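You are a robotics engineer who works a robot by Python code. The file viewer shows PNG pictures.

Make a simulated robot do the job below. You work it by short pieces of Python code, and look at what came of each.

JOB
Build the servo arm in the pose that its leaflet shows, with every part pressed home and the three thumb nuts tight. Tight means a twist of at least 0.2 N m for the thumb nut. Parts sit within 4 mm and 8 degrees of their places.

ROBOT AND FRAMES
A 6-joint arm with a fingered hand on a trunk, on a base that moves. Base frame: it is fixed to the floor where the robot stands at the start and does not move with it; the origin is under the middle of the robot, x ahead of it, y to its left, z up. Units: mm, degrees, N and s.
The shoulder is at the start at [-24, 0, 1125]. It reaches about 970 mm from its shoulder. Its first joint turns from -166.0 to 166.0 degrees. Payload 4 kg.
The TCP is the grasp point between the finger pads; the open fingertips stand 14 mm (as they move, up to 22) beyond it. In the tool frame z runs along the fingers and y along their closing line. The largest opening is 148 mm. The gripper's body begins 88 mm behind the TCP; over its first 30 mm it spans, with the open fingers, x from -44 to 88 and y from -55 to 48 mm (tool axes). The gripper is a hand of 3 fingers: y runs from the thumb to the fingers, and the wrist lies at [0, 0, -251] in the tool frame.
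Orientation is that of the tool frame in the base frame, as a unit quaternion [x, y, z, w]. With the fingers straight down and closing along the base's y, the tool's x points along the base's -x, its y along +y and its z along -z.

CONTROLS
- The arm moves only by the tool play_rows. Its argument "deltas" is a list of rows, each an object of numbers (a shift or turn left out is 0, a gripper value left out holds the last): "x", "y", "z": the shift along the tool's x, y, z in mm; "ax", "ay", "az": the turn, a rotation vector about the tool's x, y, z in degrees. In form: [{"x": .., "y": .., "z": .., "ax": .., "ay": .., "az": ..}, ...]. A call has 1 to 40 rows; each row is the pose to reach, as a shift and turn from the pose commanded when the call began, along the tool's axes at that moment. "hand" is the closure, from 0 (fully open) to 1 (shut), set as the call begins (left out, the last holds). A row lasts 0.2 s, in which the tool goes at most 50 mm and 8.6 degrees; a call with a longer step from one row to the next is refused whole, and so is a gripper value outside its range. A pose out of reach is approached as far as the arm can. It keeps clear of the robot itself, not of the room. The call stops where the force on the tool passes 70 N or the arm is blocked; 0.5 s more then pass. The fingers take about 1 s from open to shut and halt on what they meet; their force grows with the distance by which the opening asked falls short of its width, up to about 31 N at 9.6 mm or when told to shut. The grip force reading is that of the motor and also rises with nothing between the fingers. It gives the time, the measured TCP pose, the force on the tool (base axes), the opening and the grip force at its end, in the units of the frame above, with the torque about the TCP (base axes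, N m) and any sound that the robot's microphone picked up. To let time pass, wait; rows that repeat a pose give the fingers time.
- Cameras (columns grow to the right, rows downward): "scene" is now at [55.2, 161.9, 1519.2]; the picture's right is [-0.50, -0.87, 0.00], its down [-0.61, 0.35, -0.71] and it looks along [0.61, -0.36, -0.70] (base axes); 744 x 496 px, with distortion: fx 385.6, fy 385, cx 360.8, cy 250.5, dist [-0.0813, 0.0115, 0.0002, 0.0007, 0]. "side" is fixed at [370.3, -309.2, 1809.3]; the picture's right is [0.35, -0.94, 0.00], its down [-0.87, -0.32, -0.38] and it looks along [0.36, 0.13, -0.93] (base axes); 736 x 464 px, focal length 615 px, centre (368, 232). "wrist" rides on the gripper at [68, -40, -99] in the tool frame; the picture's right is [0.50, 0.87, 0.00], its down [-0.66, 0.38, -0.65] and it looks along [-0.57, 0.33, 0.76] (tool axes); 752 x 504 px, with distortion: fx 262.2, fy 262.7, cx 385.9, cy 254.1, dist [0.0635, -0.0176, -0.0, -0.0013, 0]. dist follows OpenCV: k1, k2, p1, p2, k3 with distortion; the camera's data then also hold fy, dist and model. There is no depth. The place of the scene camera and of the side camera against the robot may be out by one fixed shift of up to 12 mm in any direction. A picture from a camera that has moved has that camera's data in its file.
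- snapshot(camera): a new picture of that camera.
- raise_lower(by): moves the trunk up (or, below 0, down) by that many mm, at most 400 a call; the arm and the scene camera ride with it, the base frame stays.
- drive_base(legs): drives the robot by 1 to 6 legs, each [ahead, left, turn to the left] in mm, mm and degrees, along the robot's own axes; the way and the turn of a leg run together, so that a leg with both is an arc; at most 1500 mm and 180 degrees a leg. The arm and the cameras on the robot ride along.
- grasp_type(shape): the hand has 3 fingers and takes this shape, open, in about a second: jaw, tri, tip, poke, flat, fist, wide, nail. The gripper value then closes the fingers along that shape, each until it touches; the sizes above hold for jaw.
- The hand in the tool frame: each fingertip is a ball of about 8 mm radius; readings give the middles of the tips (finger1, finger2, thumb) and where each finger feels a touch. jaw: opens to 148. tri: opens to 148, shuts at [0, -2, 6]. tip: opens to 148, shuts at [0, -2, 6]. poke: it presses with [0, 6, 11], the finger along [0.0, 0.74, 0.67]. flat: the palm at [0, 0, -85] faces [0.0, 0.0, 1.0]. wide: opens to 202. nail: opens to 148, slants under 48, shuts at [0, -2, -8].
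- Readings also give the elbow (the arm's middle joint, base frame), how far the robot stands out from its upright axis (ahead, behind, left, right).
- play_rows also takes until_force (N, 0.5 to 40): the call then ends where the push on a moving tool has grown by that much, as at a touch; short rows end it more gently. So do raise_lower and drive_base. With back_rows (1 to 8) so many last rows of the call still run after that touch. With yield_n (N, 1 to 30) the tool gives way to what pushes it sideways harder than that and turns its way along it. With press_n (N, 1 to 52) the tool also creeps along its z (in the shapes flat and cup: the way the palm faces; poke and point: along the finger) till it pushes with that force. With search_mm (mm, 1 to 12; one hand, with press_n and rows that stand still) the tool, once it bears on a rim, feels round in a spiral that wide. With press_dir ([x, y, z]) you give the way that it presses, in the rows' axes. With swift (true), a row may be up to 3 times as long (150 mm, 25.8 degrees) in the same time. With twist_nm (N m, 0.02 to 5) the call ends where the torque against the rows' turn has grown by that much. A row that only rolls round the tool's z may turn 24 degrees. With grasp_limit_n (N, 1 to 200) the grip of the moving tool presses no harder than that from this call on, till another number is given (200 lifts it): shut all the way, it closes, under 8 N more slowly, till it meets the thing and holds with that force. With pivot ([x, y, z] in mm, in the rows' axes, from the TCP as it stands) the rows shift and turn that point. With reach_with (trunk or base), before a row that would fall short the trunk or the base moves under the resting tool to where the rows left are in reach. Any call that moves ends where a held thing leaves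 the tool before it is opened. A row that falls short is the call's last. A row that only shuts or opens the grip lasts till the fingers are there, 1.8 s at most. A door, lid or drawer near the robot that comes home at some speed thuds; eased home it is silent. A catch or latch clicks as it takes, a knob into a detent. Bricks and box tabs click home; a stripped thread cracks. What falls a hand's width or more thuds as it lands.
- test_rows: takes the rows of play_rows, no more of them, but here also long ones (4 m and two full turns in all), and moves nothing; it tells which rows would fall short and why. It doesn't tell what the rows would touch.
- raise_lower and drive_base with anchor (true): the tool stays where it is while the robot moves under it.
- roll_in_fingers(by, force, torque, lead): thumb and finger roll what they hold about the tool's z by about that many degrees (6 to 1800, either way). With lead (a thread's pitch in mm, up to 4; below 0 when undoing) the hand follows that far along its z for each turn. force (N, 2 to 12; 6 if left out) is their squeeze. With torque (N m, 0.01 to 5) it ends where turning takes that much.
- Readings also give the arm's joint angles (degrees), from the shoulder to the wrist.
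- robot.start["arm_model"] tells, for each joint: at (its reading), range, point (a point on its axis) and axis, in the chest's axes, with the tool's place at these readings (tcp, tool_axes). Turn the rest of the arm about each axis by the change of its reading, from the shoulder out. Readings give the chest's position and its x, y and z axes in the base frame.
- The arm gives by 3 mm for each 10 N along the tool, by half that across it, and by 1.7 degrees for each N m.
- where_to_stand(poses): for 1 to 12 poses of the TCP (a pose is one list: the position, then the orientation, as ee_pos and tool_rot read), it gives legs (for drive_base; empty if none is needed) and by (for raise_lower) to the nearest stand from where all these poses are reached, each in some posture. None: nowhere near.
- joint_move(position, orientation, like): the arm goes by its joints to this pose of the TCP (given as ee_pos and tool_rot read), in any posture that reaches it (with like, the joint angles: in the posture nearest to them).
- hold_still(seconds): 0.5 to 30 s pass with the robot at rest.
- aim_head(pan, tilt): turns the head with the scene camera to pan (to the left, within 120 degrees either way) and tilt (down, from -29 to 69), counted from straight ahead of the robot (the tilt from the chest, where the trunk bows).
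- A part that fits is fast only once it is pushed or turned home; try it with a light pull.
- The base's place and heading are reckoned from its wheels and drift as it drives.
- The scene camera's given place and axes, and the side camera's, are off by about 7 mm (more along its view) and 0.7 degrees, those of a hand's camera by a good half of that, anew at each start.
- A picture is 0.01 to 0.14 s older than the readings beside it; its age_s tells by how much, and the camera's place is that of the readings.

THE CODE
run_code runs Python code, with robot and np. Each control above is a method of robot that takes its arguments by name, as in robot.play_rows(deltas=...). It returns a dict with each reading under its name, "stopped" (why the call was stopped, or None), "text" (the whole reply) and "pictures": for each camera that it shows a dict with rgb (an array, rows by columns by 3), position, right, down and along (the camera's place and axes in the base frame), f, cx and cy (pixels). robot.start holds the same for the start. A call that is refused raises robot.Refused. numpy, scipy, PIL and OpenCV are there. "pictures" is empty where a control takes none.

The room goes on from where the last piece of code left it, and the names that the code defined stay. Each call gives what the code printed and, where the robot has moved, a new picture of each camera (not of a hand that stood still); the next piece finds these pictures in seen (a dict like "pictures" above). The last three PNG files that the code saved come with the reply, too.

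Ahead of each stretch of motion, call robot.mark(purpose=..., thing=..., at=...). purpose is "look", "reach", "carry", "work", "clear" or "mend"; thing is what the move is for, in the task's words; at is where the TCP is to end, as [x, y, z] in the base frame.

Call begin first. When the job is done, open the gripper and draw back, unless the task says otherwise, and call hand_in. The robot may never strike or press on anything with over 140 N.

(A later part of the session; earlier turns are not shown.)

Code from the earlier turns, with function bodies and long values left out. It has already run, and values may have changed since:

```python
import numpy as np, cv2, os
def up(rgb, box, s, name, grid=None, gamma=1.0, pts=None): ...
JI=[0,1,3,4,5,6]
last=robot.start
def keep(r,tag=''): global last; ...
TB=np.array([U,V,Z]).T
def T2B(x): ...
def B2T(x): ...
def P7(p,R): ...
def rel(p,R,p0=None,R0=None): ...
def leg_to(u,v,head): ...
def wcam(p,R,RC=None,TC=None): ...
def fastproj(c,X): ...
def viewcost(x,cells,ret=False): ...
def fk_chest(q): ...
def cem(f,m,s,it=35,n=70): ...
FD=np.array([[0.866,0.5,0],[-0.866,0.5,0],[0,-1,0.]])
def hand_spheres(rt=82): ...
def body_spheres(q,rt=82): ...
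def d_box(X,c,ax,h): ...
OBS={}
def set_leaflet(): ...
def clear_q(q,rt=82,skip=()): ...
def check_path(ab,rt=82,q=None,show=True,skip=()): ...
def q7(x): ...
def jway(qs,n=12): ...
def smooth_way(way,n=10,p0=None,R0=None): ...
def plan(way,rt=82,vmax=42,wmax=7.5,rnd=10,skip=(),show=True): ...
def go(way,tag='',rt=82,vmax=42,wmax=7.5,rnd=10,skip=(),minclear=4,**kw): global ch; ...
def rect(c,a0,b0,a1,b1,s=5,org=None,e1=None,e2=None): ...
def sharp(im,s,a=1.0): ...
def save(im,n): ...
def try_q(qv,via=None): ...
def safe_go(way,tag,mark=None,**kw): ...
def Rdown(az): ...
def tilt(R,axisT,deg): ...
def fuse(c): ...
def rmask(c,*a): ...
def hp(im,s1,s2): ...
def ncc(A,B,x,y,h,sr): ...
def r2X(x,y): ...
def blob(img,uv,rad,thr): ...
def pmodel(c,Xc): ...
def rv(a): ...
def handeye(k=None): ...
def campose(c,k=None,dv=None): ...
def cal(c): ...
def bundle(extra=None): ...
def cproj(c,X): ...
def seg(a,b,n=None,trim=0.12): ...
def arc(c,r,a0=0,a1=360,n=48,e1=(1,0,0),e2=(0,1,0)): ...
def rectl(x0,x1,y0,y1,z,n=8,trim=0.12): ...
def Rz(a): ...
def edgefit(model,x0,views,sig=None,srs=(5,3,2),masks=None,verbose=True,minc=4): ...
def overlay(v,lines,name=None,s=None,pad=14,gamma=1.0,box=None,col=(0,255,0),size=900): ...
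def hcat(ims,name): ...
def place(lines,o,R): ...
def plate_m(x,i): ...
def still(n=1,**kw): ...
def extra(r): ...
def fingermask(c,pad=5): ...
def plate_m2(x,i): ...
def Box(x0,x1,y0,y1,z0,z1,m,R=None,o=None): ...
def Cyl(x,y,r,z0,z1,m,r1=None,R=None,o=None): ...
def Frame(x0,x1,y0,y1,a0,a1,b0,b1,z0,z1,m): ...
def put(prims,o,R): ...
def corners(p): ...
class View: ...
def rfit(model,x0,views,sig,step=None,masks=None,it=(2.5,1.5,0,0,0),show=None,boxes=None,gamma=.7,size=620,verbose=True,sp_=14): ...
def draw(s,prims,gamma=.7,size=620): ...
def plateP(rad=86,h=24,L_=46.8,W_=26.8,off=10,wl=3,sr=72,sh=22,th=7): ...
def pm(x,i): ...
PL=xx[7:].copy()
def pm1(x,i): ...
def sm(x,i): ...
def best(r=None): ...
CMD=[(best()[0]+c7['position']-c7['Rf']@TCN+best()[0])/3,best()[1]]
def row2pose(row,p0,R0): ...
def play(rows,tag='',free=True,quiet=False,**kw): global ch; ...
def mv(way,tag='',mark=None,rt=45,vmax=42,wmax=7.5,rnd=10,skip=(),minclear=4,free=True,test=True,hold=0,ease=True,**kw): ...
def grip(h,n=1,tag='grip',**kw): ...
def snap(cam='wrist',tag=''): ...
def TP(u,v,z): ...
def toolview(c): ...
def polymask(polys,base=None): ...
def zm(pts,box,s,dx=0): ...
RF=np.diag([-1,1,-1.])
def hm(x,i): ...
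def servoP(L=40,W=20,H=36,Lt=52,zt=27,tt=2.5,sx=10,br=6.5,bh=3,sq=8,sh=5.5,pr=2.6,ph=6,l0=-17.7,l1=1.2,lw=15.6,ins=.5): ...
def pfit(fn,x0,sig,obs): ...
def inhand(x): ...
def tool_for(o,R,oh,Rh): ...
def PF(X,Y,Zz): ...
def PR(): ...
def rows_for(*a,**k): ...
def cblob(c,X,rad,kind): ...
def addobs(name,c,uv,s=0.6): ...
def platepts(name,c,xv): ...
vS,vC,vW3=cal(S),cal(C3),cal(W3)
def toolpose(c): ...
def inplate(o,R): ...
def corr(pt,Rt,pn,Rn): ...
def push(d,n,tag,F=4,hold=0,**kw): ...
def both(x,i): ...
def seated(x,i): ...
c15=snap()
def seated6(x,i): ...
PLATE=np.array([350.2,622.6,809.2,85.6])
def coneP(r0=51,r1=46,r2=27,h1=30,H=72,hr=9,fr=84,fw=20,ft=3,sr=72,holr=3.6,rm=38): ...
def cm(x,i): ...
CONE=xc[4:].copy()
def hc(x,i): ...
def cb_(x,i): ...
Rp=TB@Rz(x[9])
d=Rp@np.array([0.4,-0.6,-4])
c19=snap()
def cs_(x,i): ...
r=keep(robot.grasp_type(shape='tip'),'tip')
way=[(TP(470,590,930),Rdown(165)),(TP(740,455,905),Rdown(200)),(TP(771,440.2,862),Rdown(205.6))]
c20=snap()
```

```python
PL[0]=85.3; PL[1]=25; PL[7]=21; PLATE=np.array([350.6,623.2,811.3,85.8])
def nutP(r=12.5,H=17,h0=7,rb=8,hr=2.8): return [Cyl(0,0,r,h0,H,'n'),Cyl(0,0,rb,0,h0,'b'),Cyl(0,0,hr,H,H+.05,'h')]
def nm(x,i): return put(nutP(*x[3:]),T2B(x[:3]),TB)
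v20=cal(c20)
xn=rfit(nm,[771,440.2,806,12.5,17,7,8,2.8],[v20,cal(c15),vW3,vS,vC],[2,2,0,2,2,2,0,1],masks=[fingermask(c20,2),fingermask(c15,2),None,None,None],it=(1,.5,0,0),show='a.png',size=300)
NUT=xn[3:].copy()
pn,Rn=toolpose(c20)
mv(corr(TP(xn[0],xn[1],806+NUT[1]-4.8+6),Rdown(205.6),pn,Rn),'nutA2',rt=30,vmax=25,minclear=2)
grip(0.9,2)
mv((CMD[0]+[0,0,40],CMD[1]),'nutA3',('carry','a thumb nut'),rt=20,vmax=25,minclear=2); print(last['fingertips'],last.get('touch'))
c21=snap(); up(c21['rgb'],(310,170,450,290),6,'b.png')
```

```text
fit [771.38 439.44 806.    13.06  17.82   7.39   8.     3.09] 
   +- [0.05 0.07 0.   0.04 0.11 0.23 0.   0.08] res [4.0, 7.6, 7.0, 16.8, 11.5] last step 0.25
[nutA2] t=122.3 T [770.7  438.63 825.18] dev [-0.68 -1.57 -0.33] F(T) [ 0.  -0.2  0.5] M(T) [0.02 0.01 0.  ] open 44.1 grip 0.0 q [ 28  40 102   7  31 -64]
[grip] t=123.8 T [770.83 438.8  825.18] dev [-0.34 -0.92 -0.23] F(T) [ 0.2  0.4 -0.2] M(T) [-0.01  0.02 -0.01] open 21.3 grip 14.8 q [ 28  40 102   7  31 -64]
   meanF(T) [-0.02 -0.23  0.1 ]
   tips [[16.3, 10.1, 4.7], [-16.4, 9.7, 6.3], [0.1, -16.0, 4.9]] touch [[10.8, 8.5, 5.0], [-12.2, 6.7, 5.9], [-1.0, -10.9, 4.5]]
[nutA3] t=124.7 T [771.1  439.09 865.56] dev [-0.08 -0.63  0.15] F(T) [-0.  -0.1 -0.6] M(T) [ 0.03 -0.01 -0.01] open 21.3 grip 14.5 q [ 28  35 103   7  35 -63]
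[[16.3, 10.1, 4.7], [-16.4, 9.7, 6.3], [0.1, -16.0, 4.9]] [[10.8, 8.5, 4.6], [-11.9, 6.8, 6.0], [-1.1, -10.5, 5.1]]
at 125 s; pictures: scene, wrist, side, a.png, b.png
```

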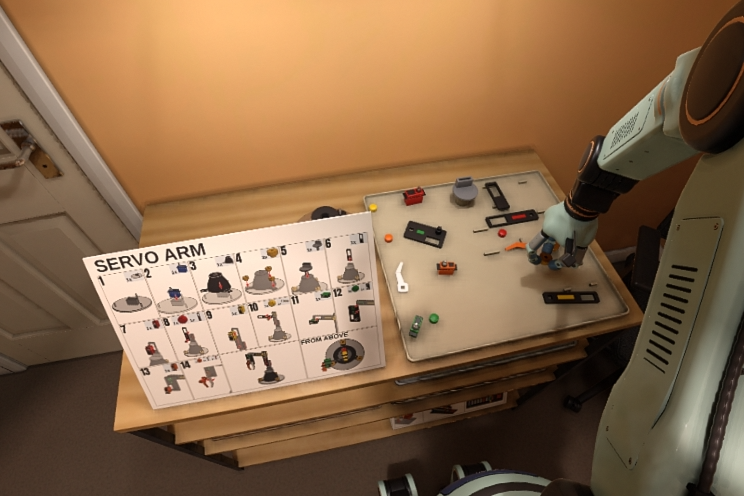

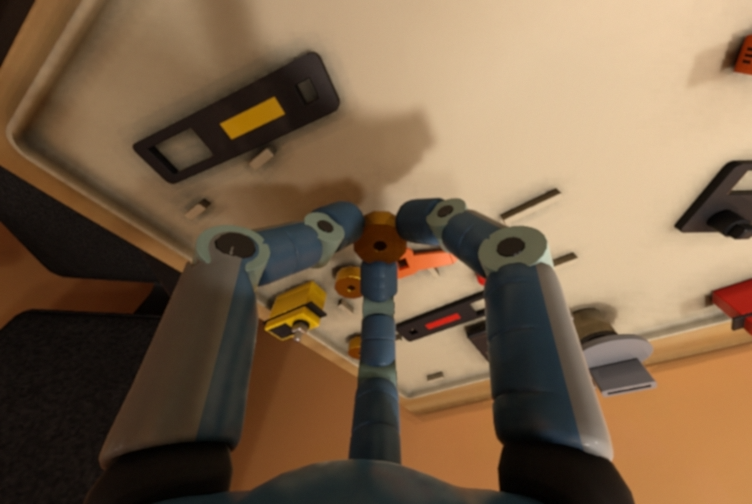

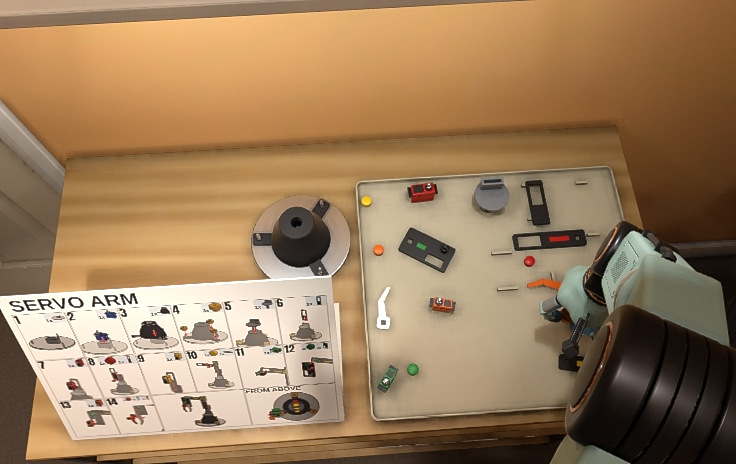

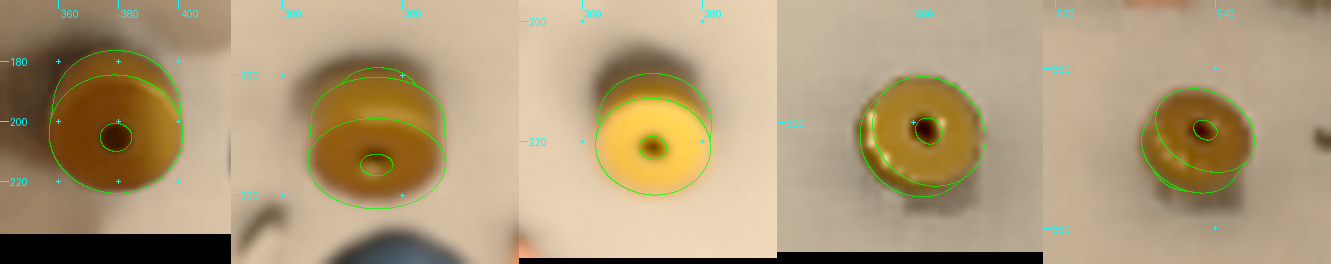

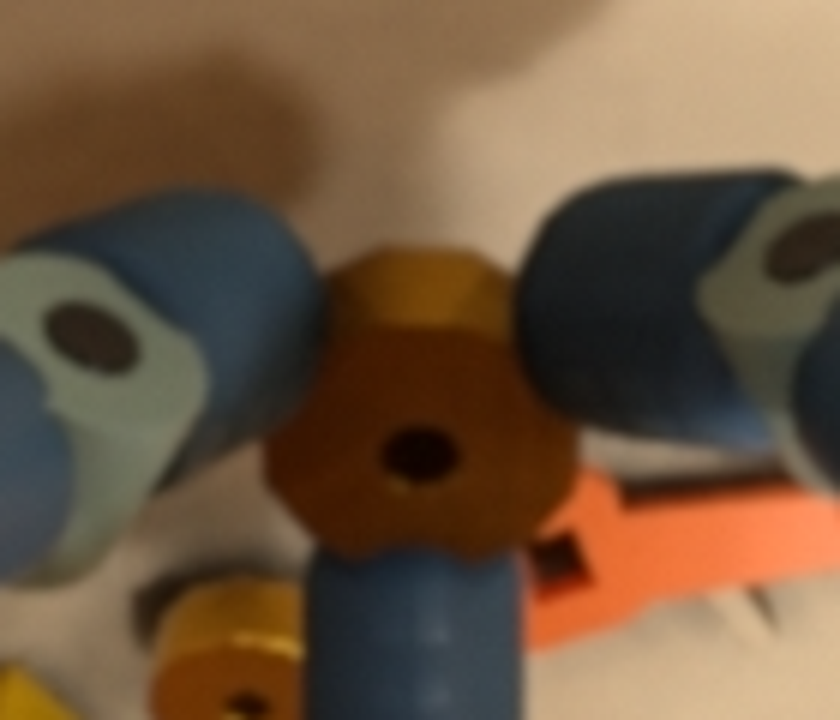

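```python
def hn(x,i): R=rv(np.r_[x[3:5],0])@RF; return put(nutP(*NUT),x[:3]-R@[0,0,NUT[1]],R)
mn=polymask([zm([(0,260),(200,175),(330,270),(330,350),(255,450),(0,600)],(310,170),6),zm([(840,160),(580,170),(510,280),(520,370),(600,440),(840,480)],(310,170),6),zm([(295,720),(295,545),(530,535),(540,720)],(310,170),6)])
def nut_inhand(c):
    x=rfit(hn,[0,2,1,0,0],[toolview(c)],[1,1,2,4,4],step=[.25]*3+[1,1],masks=[mn],it=(1,.5,0,0,0)); R=rv(np.r_[x[3:5],0])@RF
    return x,x[:3]-R@[0,0,NUT[1]],R
xhn,ohn,Rhn=nut_inhand(c21); print(ohn)
def stud(a,z): return PF(72*np.cos(np.radians(a)),72*np.sin(np.radians(a)),z)
Rt=Rdown(205.8); pt=stud(90,21+8)-Rt@ohn
way=[(TP(660,520,915),Rdown(206)),(TP(400,625,932),Rdown(206)),(pt+[0,0,68],Rt),(pt+[0,0,14],Rt)]
mv(way,'nutA4',('carry','a thumb nut'),rt=19,rnd=6,minclear=3)
c22=snap(); print(last['fingertips'])
hcat([draw(toolview(c21),hn(xhn,0),size=400),draw(View(cal(c22),cs_(np.r_[PLATE,0,0,0,0,0,0],0),box=(280,100,500,300)),cs_(np.r_[PLATE,0,0,0,0,0,0],0),size=880)],'a.png')
```

```text
fit [-1.35  1.65  1.71  1.78  1.38] 
   +- [0.17 0.11 0.26 0.89 0.72] res [7.2] last step 0.11
[-0.92  1.1  19.51]
[nutA4] t=128.4 T [277.06 626.32 872.07] dev [-1.39 -0.77 -1.75] F(T) [-0.2 -0.7  0.1] M(T) [ 0.03 -0.03  0.03] open 20.5 grip 13.0 q [-24  54  61  -4  58  -4]
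[[14.4, 10.0, 4.4], [-16.7, 9.7, 5.8], [-0.4, -15.2, 5.0]]
at 128 s; pictures: scene, wrist, side, a.png
```

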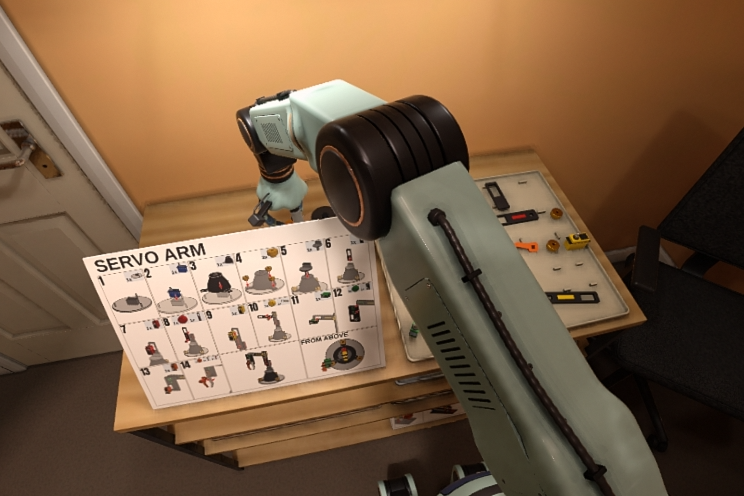

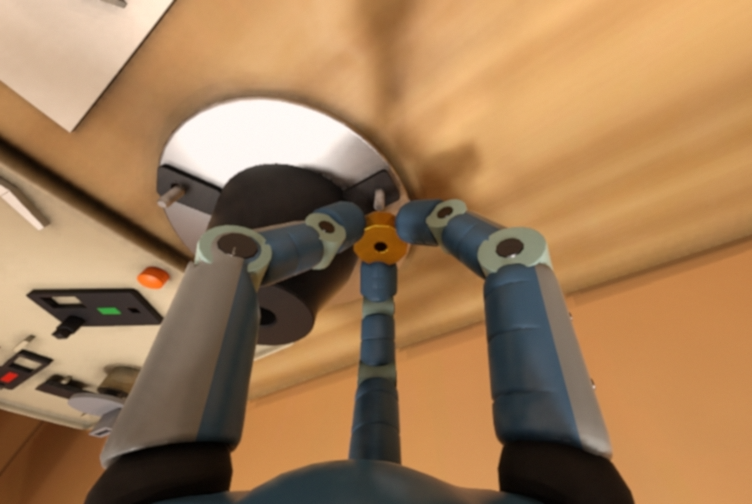

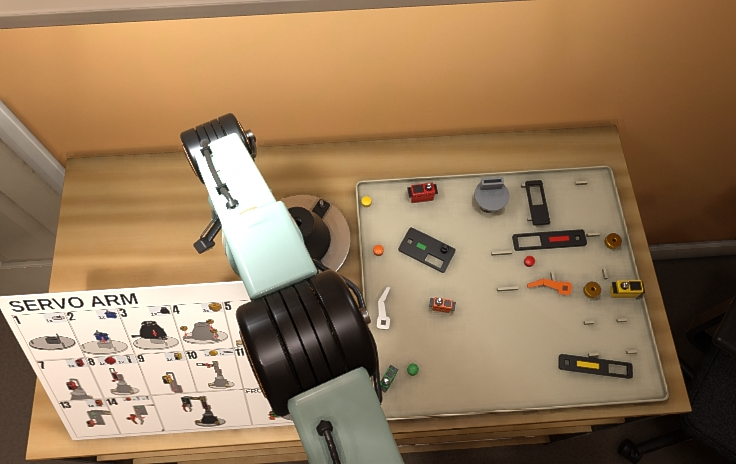

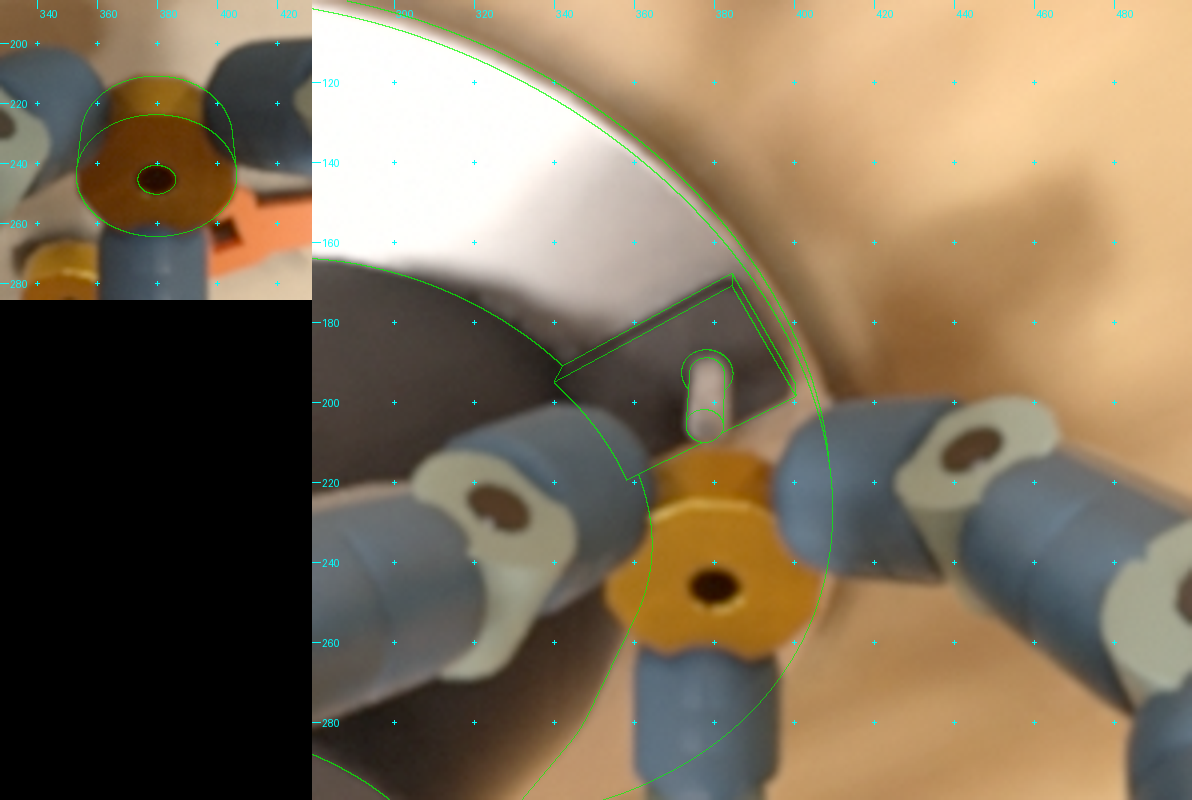

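```python
def base_(x,i): return put(plateP(*PL),T2B(x[:3]),TB@Rz(x[3]))+put(coneP(*CONE),T2B(x[:3]),TB@Rz(x[3]+90))
def nut_align(c,a):
    global PLATE,ohn,Rhn
    m=polymask([[(350,208),(410,208),(412,270),(348,270)]],fingermask(c,4))
    x=rfit(base_,PLATE,[cal(c)],[2,2,.3,1],masks=[m],it=(1,.5,0,0))
    xh_,ohn,Rhn=nut_inhand(c); pn,Rn=toolpose(c)
    s=T2B(x[:3])+TB@Rz(x[3])@[72*np.cos(np.radians(a)),72*np.sin(np.radians(a)),21]
    d=s-(pn+Rn@ohn); print('to go',B2T(d)); return d,x
d,x=nut_align(c22,90)
mv((CMD[0]+d+[0,0,3.5],CMD[1]),'nutA5',rt=19,free=False,minclear=0)
r=push([0,0,-10],7,'nutA6',F=2.5); print(r['fingertips'],'expected touch at',B2T(stud(90,21))[2]+ohn[2])
c23=snap(); up(c23['rgb'],(310,170,450,290),6,'a.png')
```

```text
fit [349.91 623.5  810.8   86.17] 
   +- [0.04 0.02 0.04 0.03] res [10.2] last step 0.14
fit [-0.79  1.55  0.5   0.99  0.66] 
   +- [0.24 0.15 0.35 1.06 0.97] res [9.5] last step 0.09
to go [  1.57  -0.01 -22.15]
[nutA5] t=129.1 T [278.95 626.87 853.78] dev [-0.65  0.03 -0.86] F(T) [-0.5  0.9  0.2] M(T) [-0.    0.02  0.  ] open 20.7 grip 13.1 q [-24  56  61  -4  56  -4]
[nutA6] t=131.0 T [280.2  627.27 843.2 ] dev [ 0.61  0.43 -1.44] F(T) [-0.1  0.2 -0.1] M(T) [ 0.03 -0.01 -0.01] open 21.0 grip 15.2 q [-23  57  61  -4  56  -4]
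[[16.7, 8.5, 5.4], [-16.2, 9.5, 4.6], [-0.1, -16.2, 5.7]] expected touch at 850.6126785625258
at 131 s; pictures: scene, wrist, side, a.png
```

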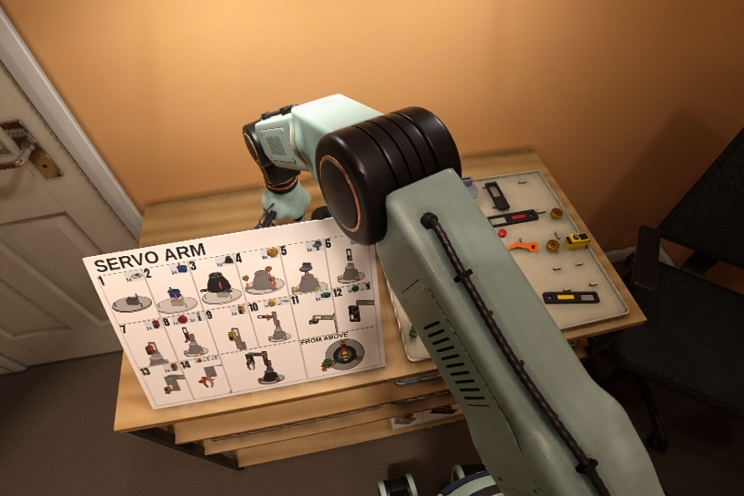

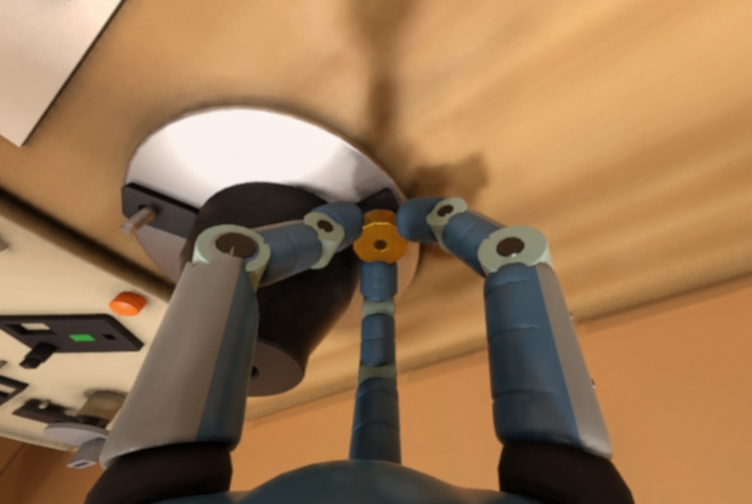

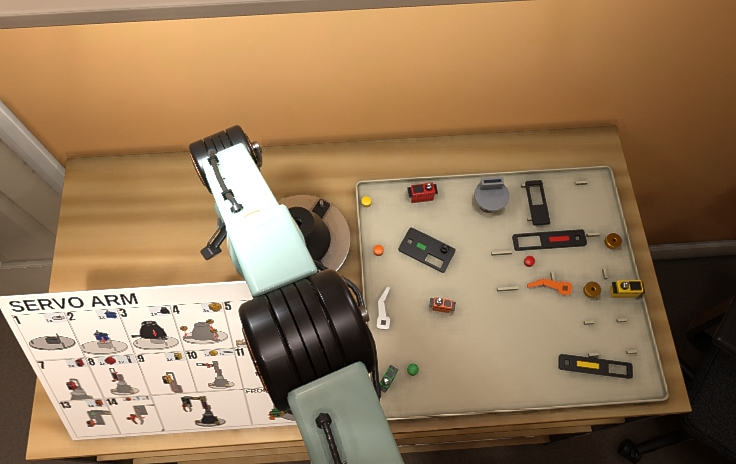

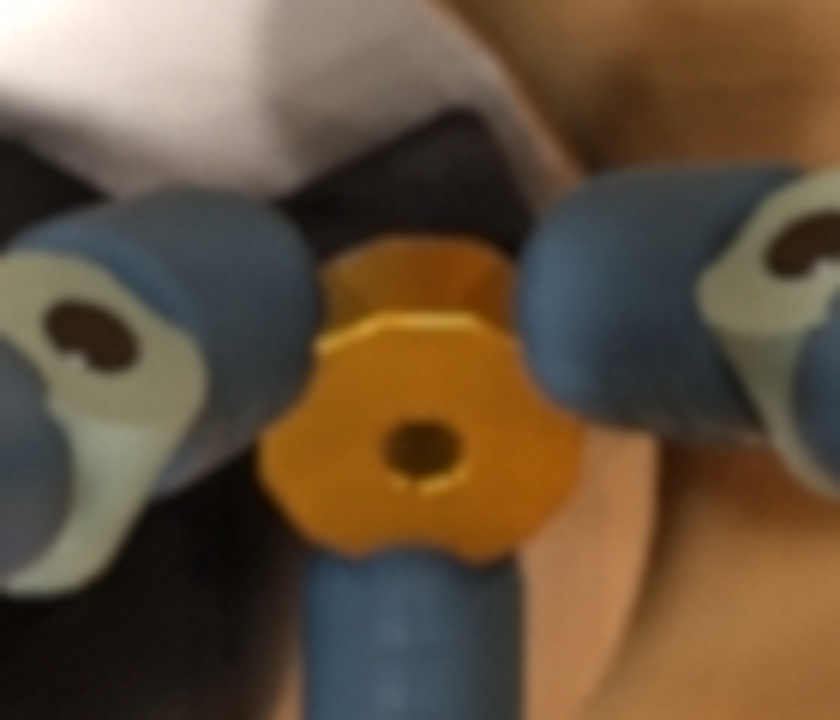

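```python
r=push([0,0,-11],8,'nutA7',F=2.5); print(r['fingertips'])
```

```text
[nutA7] t=132.5 T [278.99 626.45 839.86] dev [-0.61 -0.39  6.22] F(T) [-1.  -0.5 -2.5] M(T) [ 0.    0.03 -0.05] open 21.1 grip 20.2 q [-24  57  61  -4  55  -4]
   STOP: stopped in row 5: the force on the tool changed by as much as was asked; the commanded pose now lies on the row's line, as far along as the tool got
[[16.7, 8.5, 5.4], [-16.0, 10.2, 5.3], [0.1, -15.1, 5.3]]
at 132 s; pictures: scene, wrist, side
```

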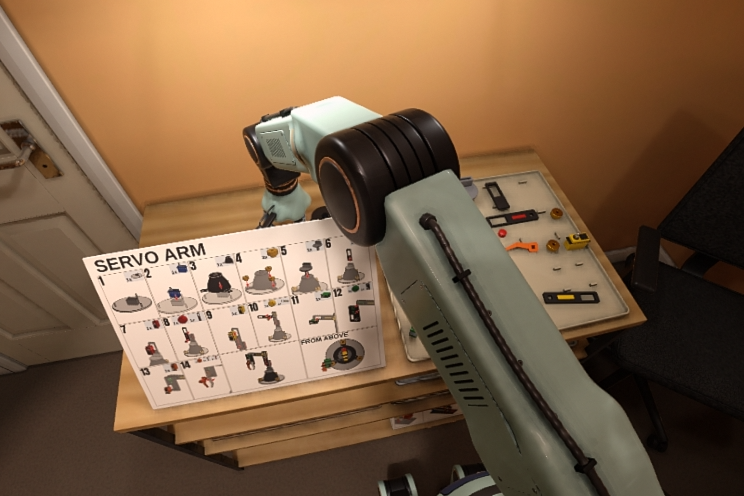

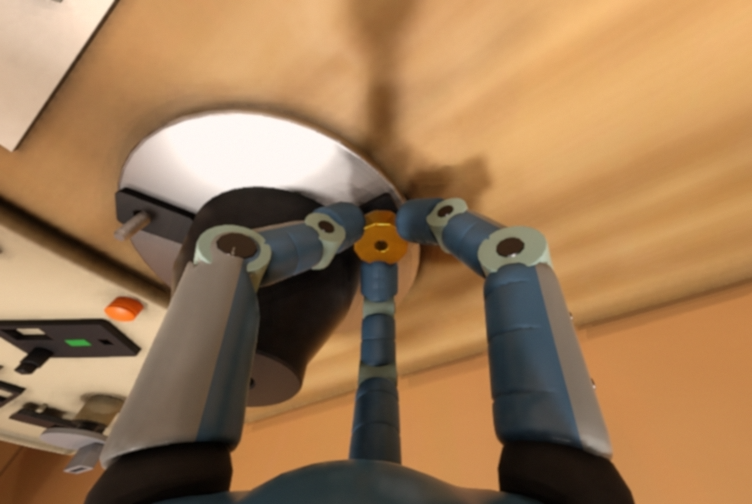

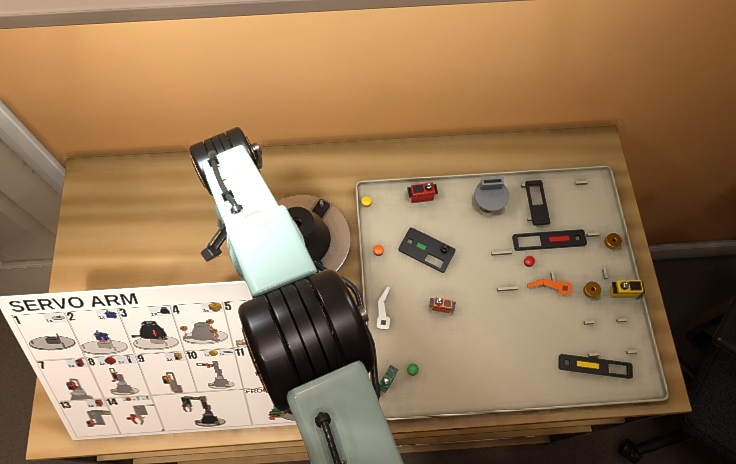

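```python
c24=snap()
robot.mark(purpose='work',thing='a thumb nut',at=[float(x) for x in best()[0]+[0,0,-6]])
def roll(**kw):
    r=keep(robot.roll_in_fingers(**kw),'roll'); pb,Rb=best(); CMD[0]=pb;CMD[1]=Rb
    print('[roll] t',r['time_s'],'T',B2T(pb),'az',np.degrees(np.arctan2(*B2T(Rb[:,0])[1::-1])).round(1),'F',B2T(r['wrist_force']).round(1),'M',r['torque'],'open',r['opening'],'q',np.round(r['joint angles'])[JI]); extra(r)
    if r['stopped']: print('STOP',r['stopped'])
    return r
r=roll(by=360,lead=1.5,torque=0.3,force=6)
c25=snap()
hcat([up(c['rgb'],(310,170,450,290),5,None) for c in (c24,c25)],'a.png')
```

```text
[roll] t 163.2 T [284.1  626.51 851.57] az 96.8 F [ 1.7  3.6 -1.3] M [0.0, -0.07, 0.0] open 4.5 q [-24.  58.  58.  -5.  61. 106.]
{'mean force': [2.19, 0.66, 0.2], 'fingertips': [[7.9, 2.6, 5.8], [-4.2, 3.4, 4.0], [0.3, -8.8, 4.0]], 'fingers rolled': 78.0, 'strokes': 3}
STOP the grip shut on nothing
at 163 s; pictures: scene, wrist, side, a.png
```

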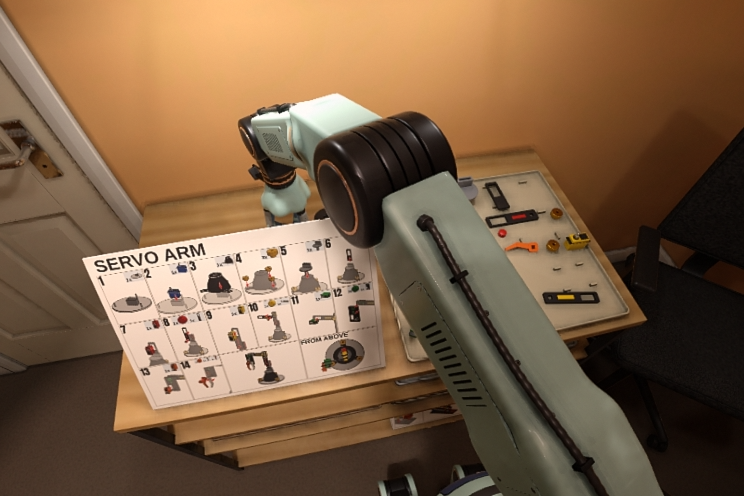

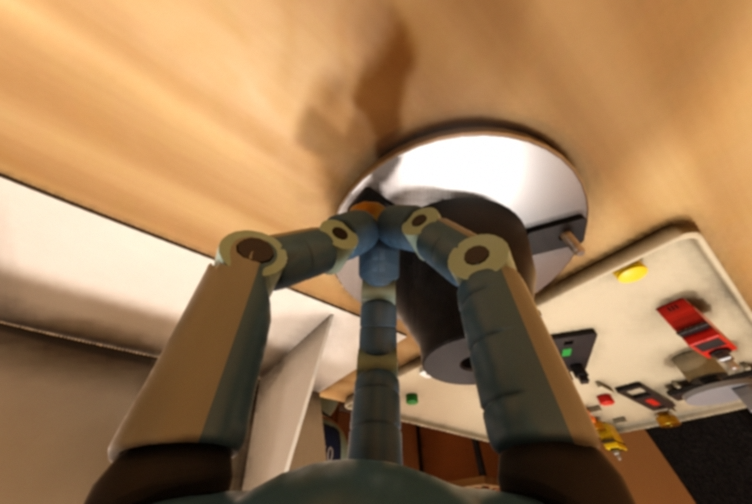

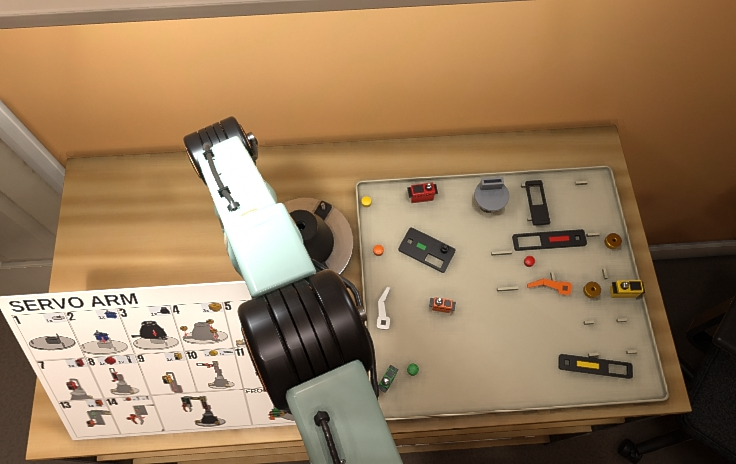

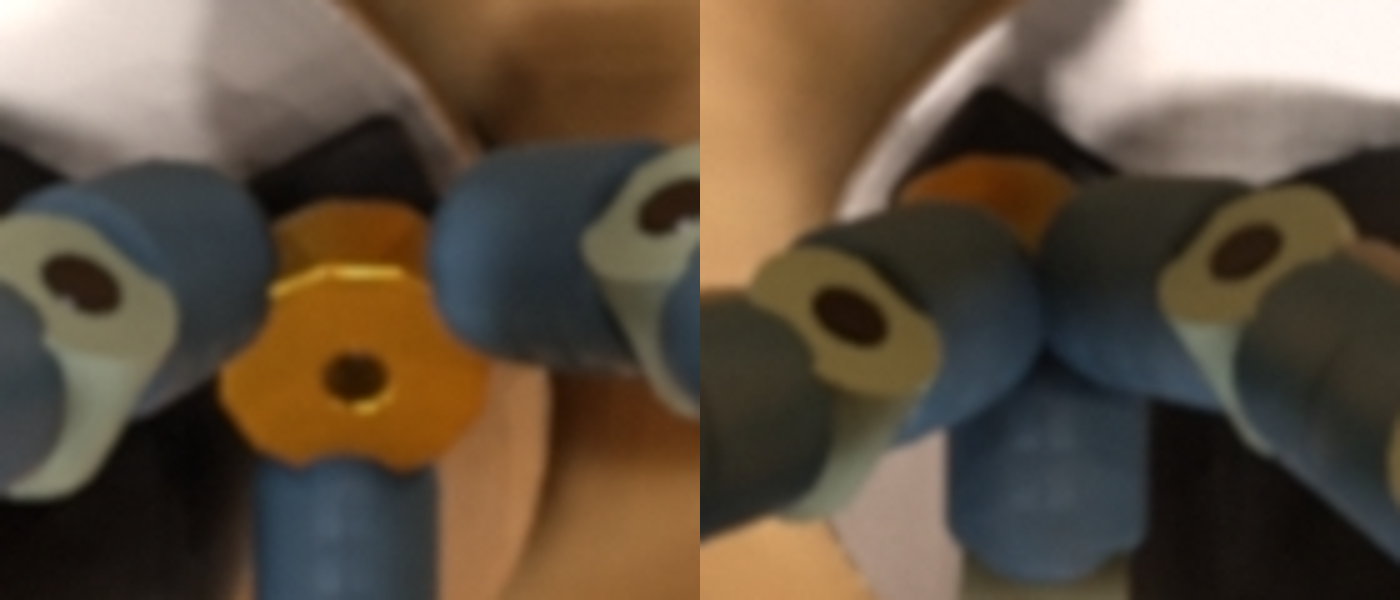

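```python
robot.mark(purpose='mend',thing='a thumb nut',at=[float(x) for x in CMD[0]+[0,0,10]])
r=push([0,0,10],2,'open',F=0,hand=0.62,hold=1); print(r['fingertips'],r['shape'])
c26=snap(); s26=snap('side')
def basenut(x,i): return base_(x,i)+put(nutP(*NUT),T2B(x[:3])+TB@Rz(x[3])@np.array([x[5],72+x[6],x[4]]),TB)
x=rfit(base_,PLATE+[4,0,0,0],[cal(c26)],[4,4,.3,3],masks=[polymask([[(345,160),(410,160),(410,235),(345,235)]],fingermask(c26,4))],it=(3,2,1,0,0))
x=rfit(basenut,np.r_[x,9,0,0],[cal(c26)],[1,1,.3,1,4,.3,.3],masks=[fingermask(c26,3)],it=(1.5,.7,0,0))
draw(View(cal(c26),basenut(x,0),box=(300,100,600,300)),basenut(x,0),size=1200).save('a.png')
```

```text
[open] t=164.2 T [282.74 624.76 861.8 ] dev [-1.36 -1.74  0.23] F(T) [-0.7 -0.5 -0.1] M(T) [-0.03  0.    0.01] open 54.7 grip 0.1 q [-24  56  58  -5  62 106]
[[31.6, 18.0, 6.5], [-31.4, 17.7, 6.5], [0.6, -36.6, 5.6]] tip
fit [353.88 620.12 812.    85.83] 
   +- [0.04 0.05 0.06 0.22] res [10.0] last step 0.24
fit [353.46 618.86 811.91  86.76  10.2   -0.71  -0.07] 
   +- [0.03 0.04 0.05 0.06 0.13 0.08 0.07] res [10.8] last step 0.2
at 164 s; pictures: scene, wrist, side, a.png
```

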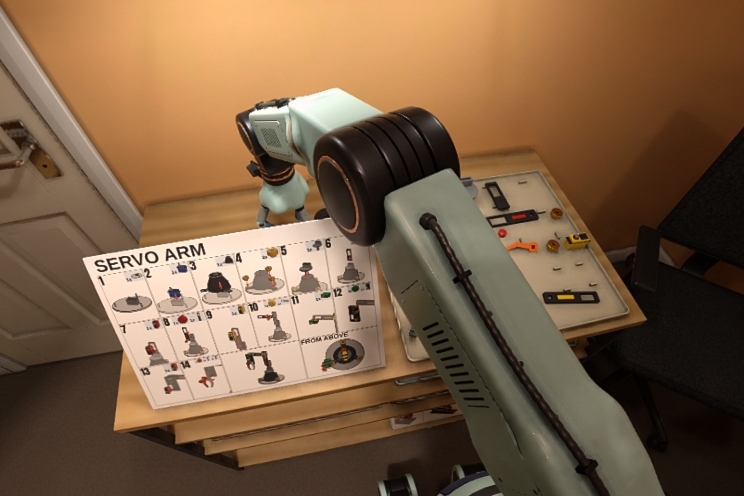

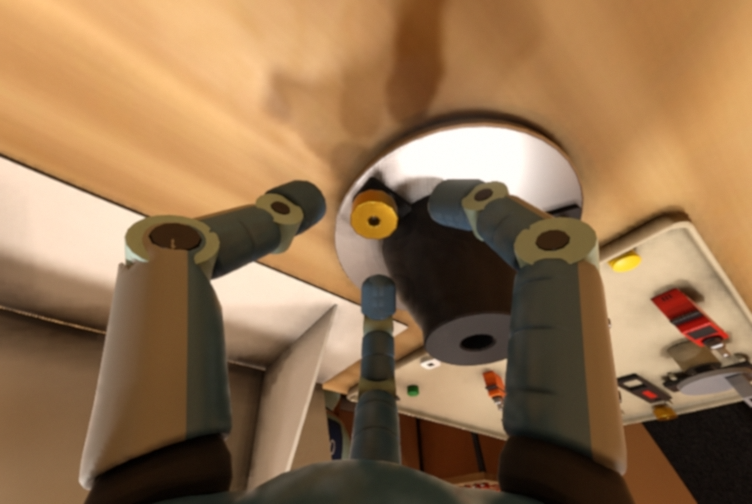

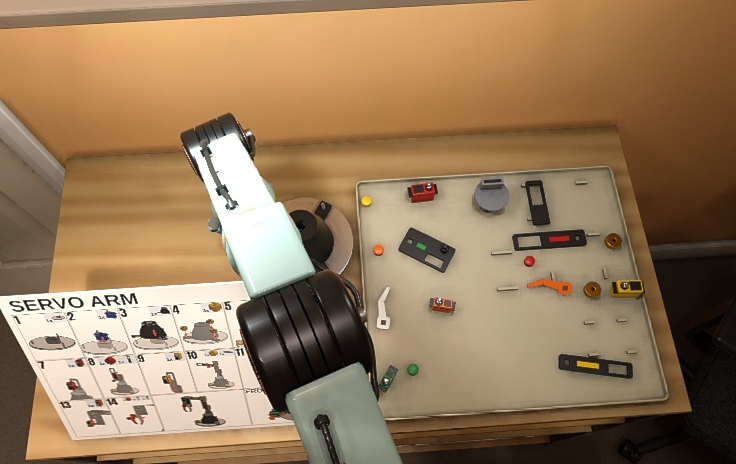

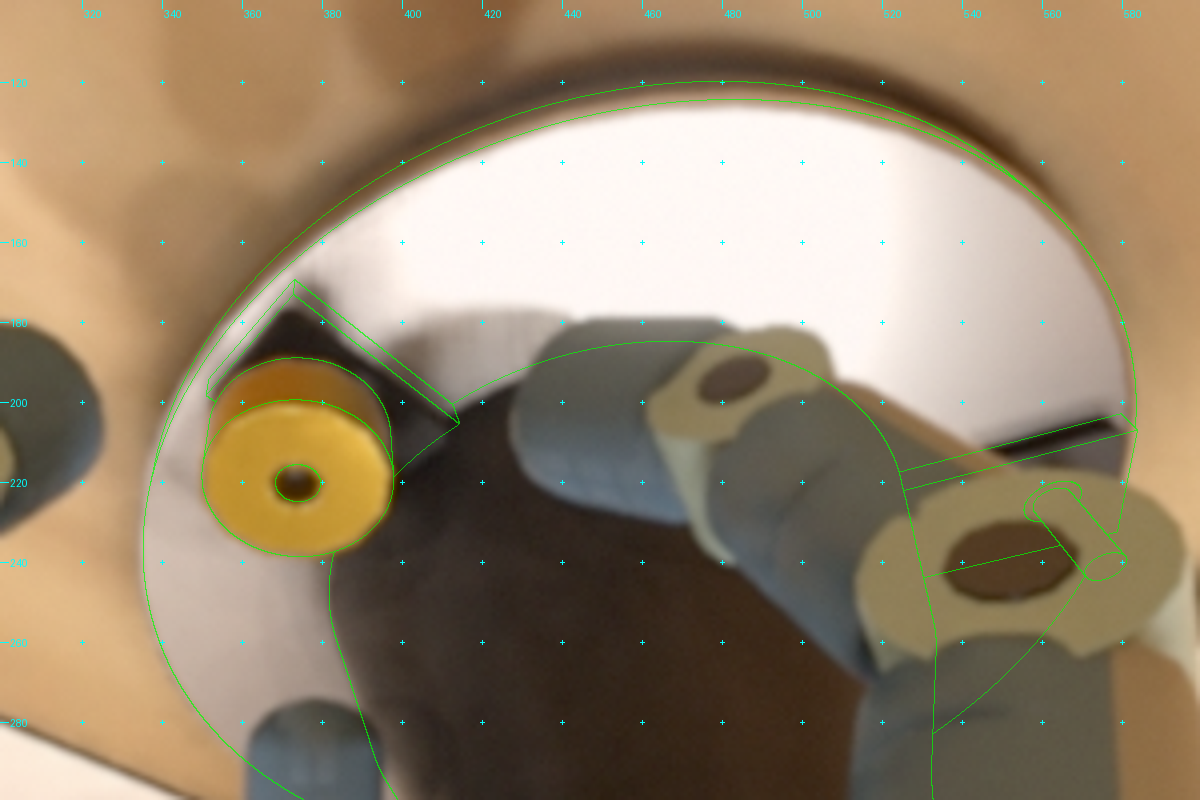

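```python
PLATE=np.array([353.5,619.2,811.3,86.5]); OBS['cone']=(PF(0,0,37),PR(),np.array([24,24,38.]))
nutc=T2B(x[:3])+TB@Rz(x[3])@np.array([x[5],72+x[6],x[4]+NUT[1]]); print(B2T(nutc))
Rg=Rdown(90); CR=8.5
def tipT(k,h): return FD[k]*(8+74*(1-h))+[0,0,6]
def crank_start(nutc,Rg,k,h,a0): return nutc+T2B([CR*np.cos(np.radians(a0)),CR*np.sin(np.radians(a0)),8])-Rg@tipT(k,h)
g=crank_start(nutc,Rg,0,0.3,180); pn,Rn=toolpose(c26); g,Rg2=corr(g,Rg,pn,Rn)
mv([(CMD[0]+T2B([-12,-14,6]),Rg2),(g+[0,0,12],Rg2),(g+[0,0,4],Rg2)],'crank0',('reach','a thumb nut'),rt=45,hand=0.3,vmax=16,rnd=3,free=False,minclear=2); print(last['fingertips'])
r=push([0,0,-8],6,'crank1',F=2); print(r['fingertips'],r.get('touch'))
c27=snap()
def crank(turns,a0,F=4,n=10):
    rows=[]
    for j in range(1,int(turns*n)+1):
        a=np.radians(a0-360*j/n); d=CMD[1].T@T2B([CR*(np.cos(a)-np.cos(np.radians(a0))),CR*(np.sin(a)-np.sin(np.radians(a0))),0]); rows.append(dict(x=float(d[0]),y=float(d[1])))
    c0=CMD[0].copy(); r=play(rows,'crank',free=False,press_n=F); print('   ',r['fingertips'],r.get('touch')); return r
up(c27['rgb'],(400,100,620,260),4,'a.png')
```

```text
[281.61 622.22 839.93]
[crank0] t=165.9 T [243.09 570.43 857.96] dev [-1.91 -1.06  0.63] F(T) [-0.8  0.2 -0.2] M(T) [-0.01 -0.   -0.04] open 101.5 grip 0.1 q [-28  49  74  -5  50 118]
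[[51.9, 29.9, 6.4], [-51.1, 28.6, 5.6], [-0.1, -59.8, 6.3]]
[crank1] t=167.6 T [243.06 569.64 851.62] dev [-1.93 -1.85  2.29] F(T) [-0.1  0.4  0.3] M(T) [-0.02  0.01 -0.02] open 101.8 grip 0.0 q [-28  50  74  -5  49 118]
   STOP: stopped in row 6: the force on the tool changed by as much as was asked; the commanded pose now lies on the row's line, as far along as the tool got
[[51.9, 29.9, 6.4], [-51.1, 28.6, 5.6], [-0.1, -59.8, 6.3]] None
at 168 s; pictures: scene, wrist, side, a.png
```

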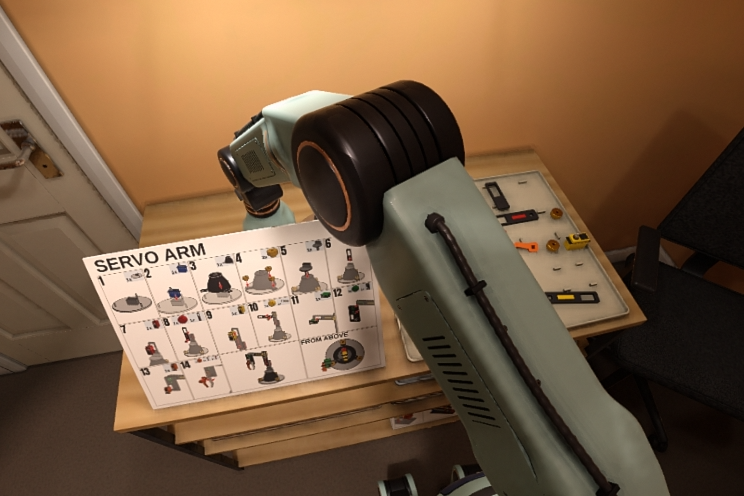

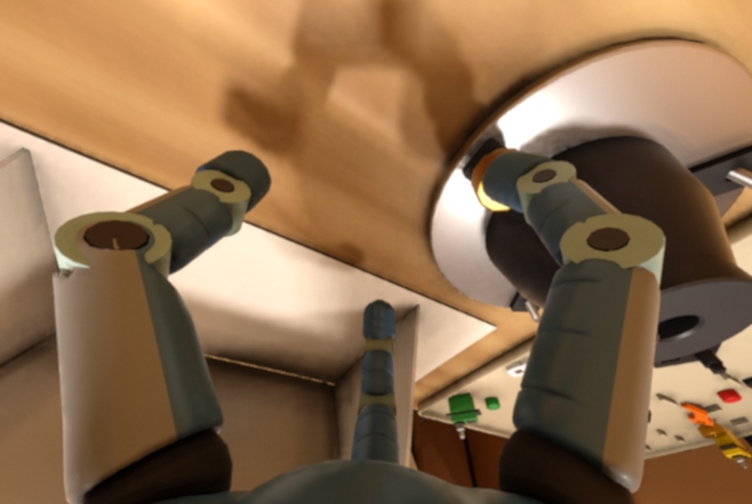

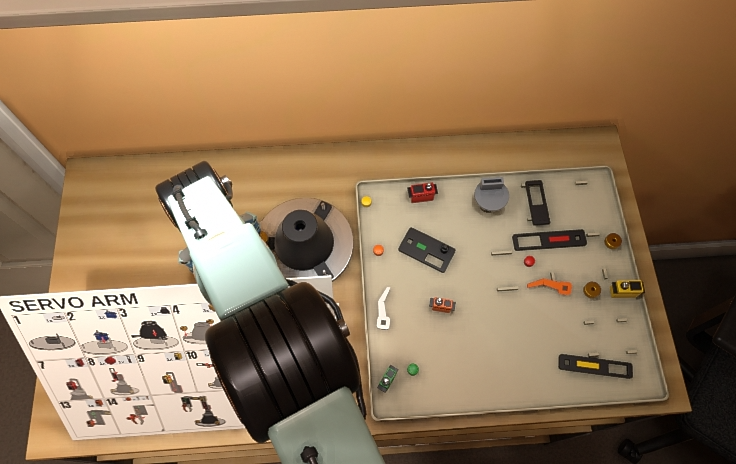

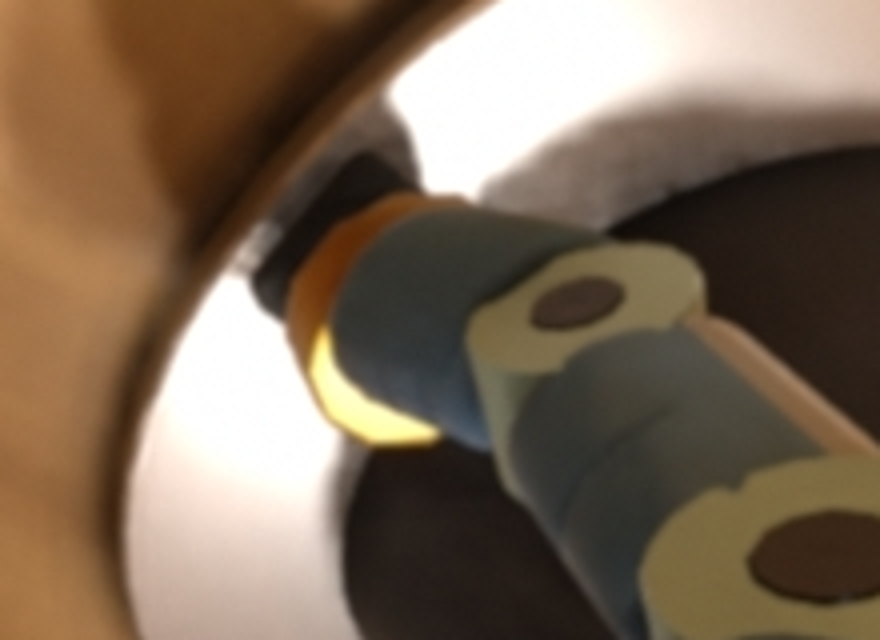

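```python
robot.mark(purpose='work',thing='a thumb nut',at=[float(x) for x in CMD[0]+[0,0,-5]])
r=crank(2,180,F=4)
c28=snap()
hcat([up(c['rgb'],(440,120,560,230),6,None) for c in (c27,c28)],'a.png')
```

```text
[crank] t=172.1 T [244.35 569.83 850.19] dev [ 1.27  0.25 -1.34] F(T) [ 1.4 -0.   4.4] M(T) [ 0.27 -0.16 -0.12] open 105.3 grip 0.1 q [-28  50  74  -5  49 119]
    [[52.3, 32.8, 5.5], [-51.1, 28.6, 5.6], [-0.1, -59.8, 6.3]] [[56.6, 30.1, 15.2], None, None]
at 172 s; pictures: scene, wrist, side, a.png
```

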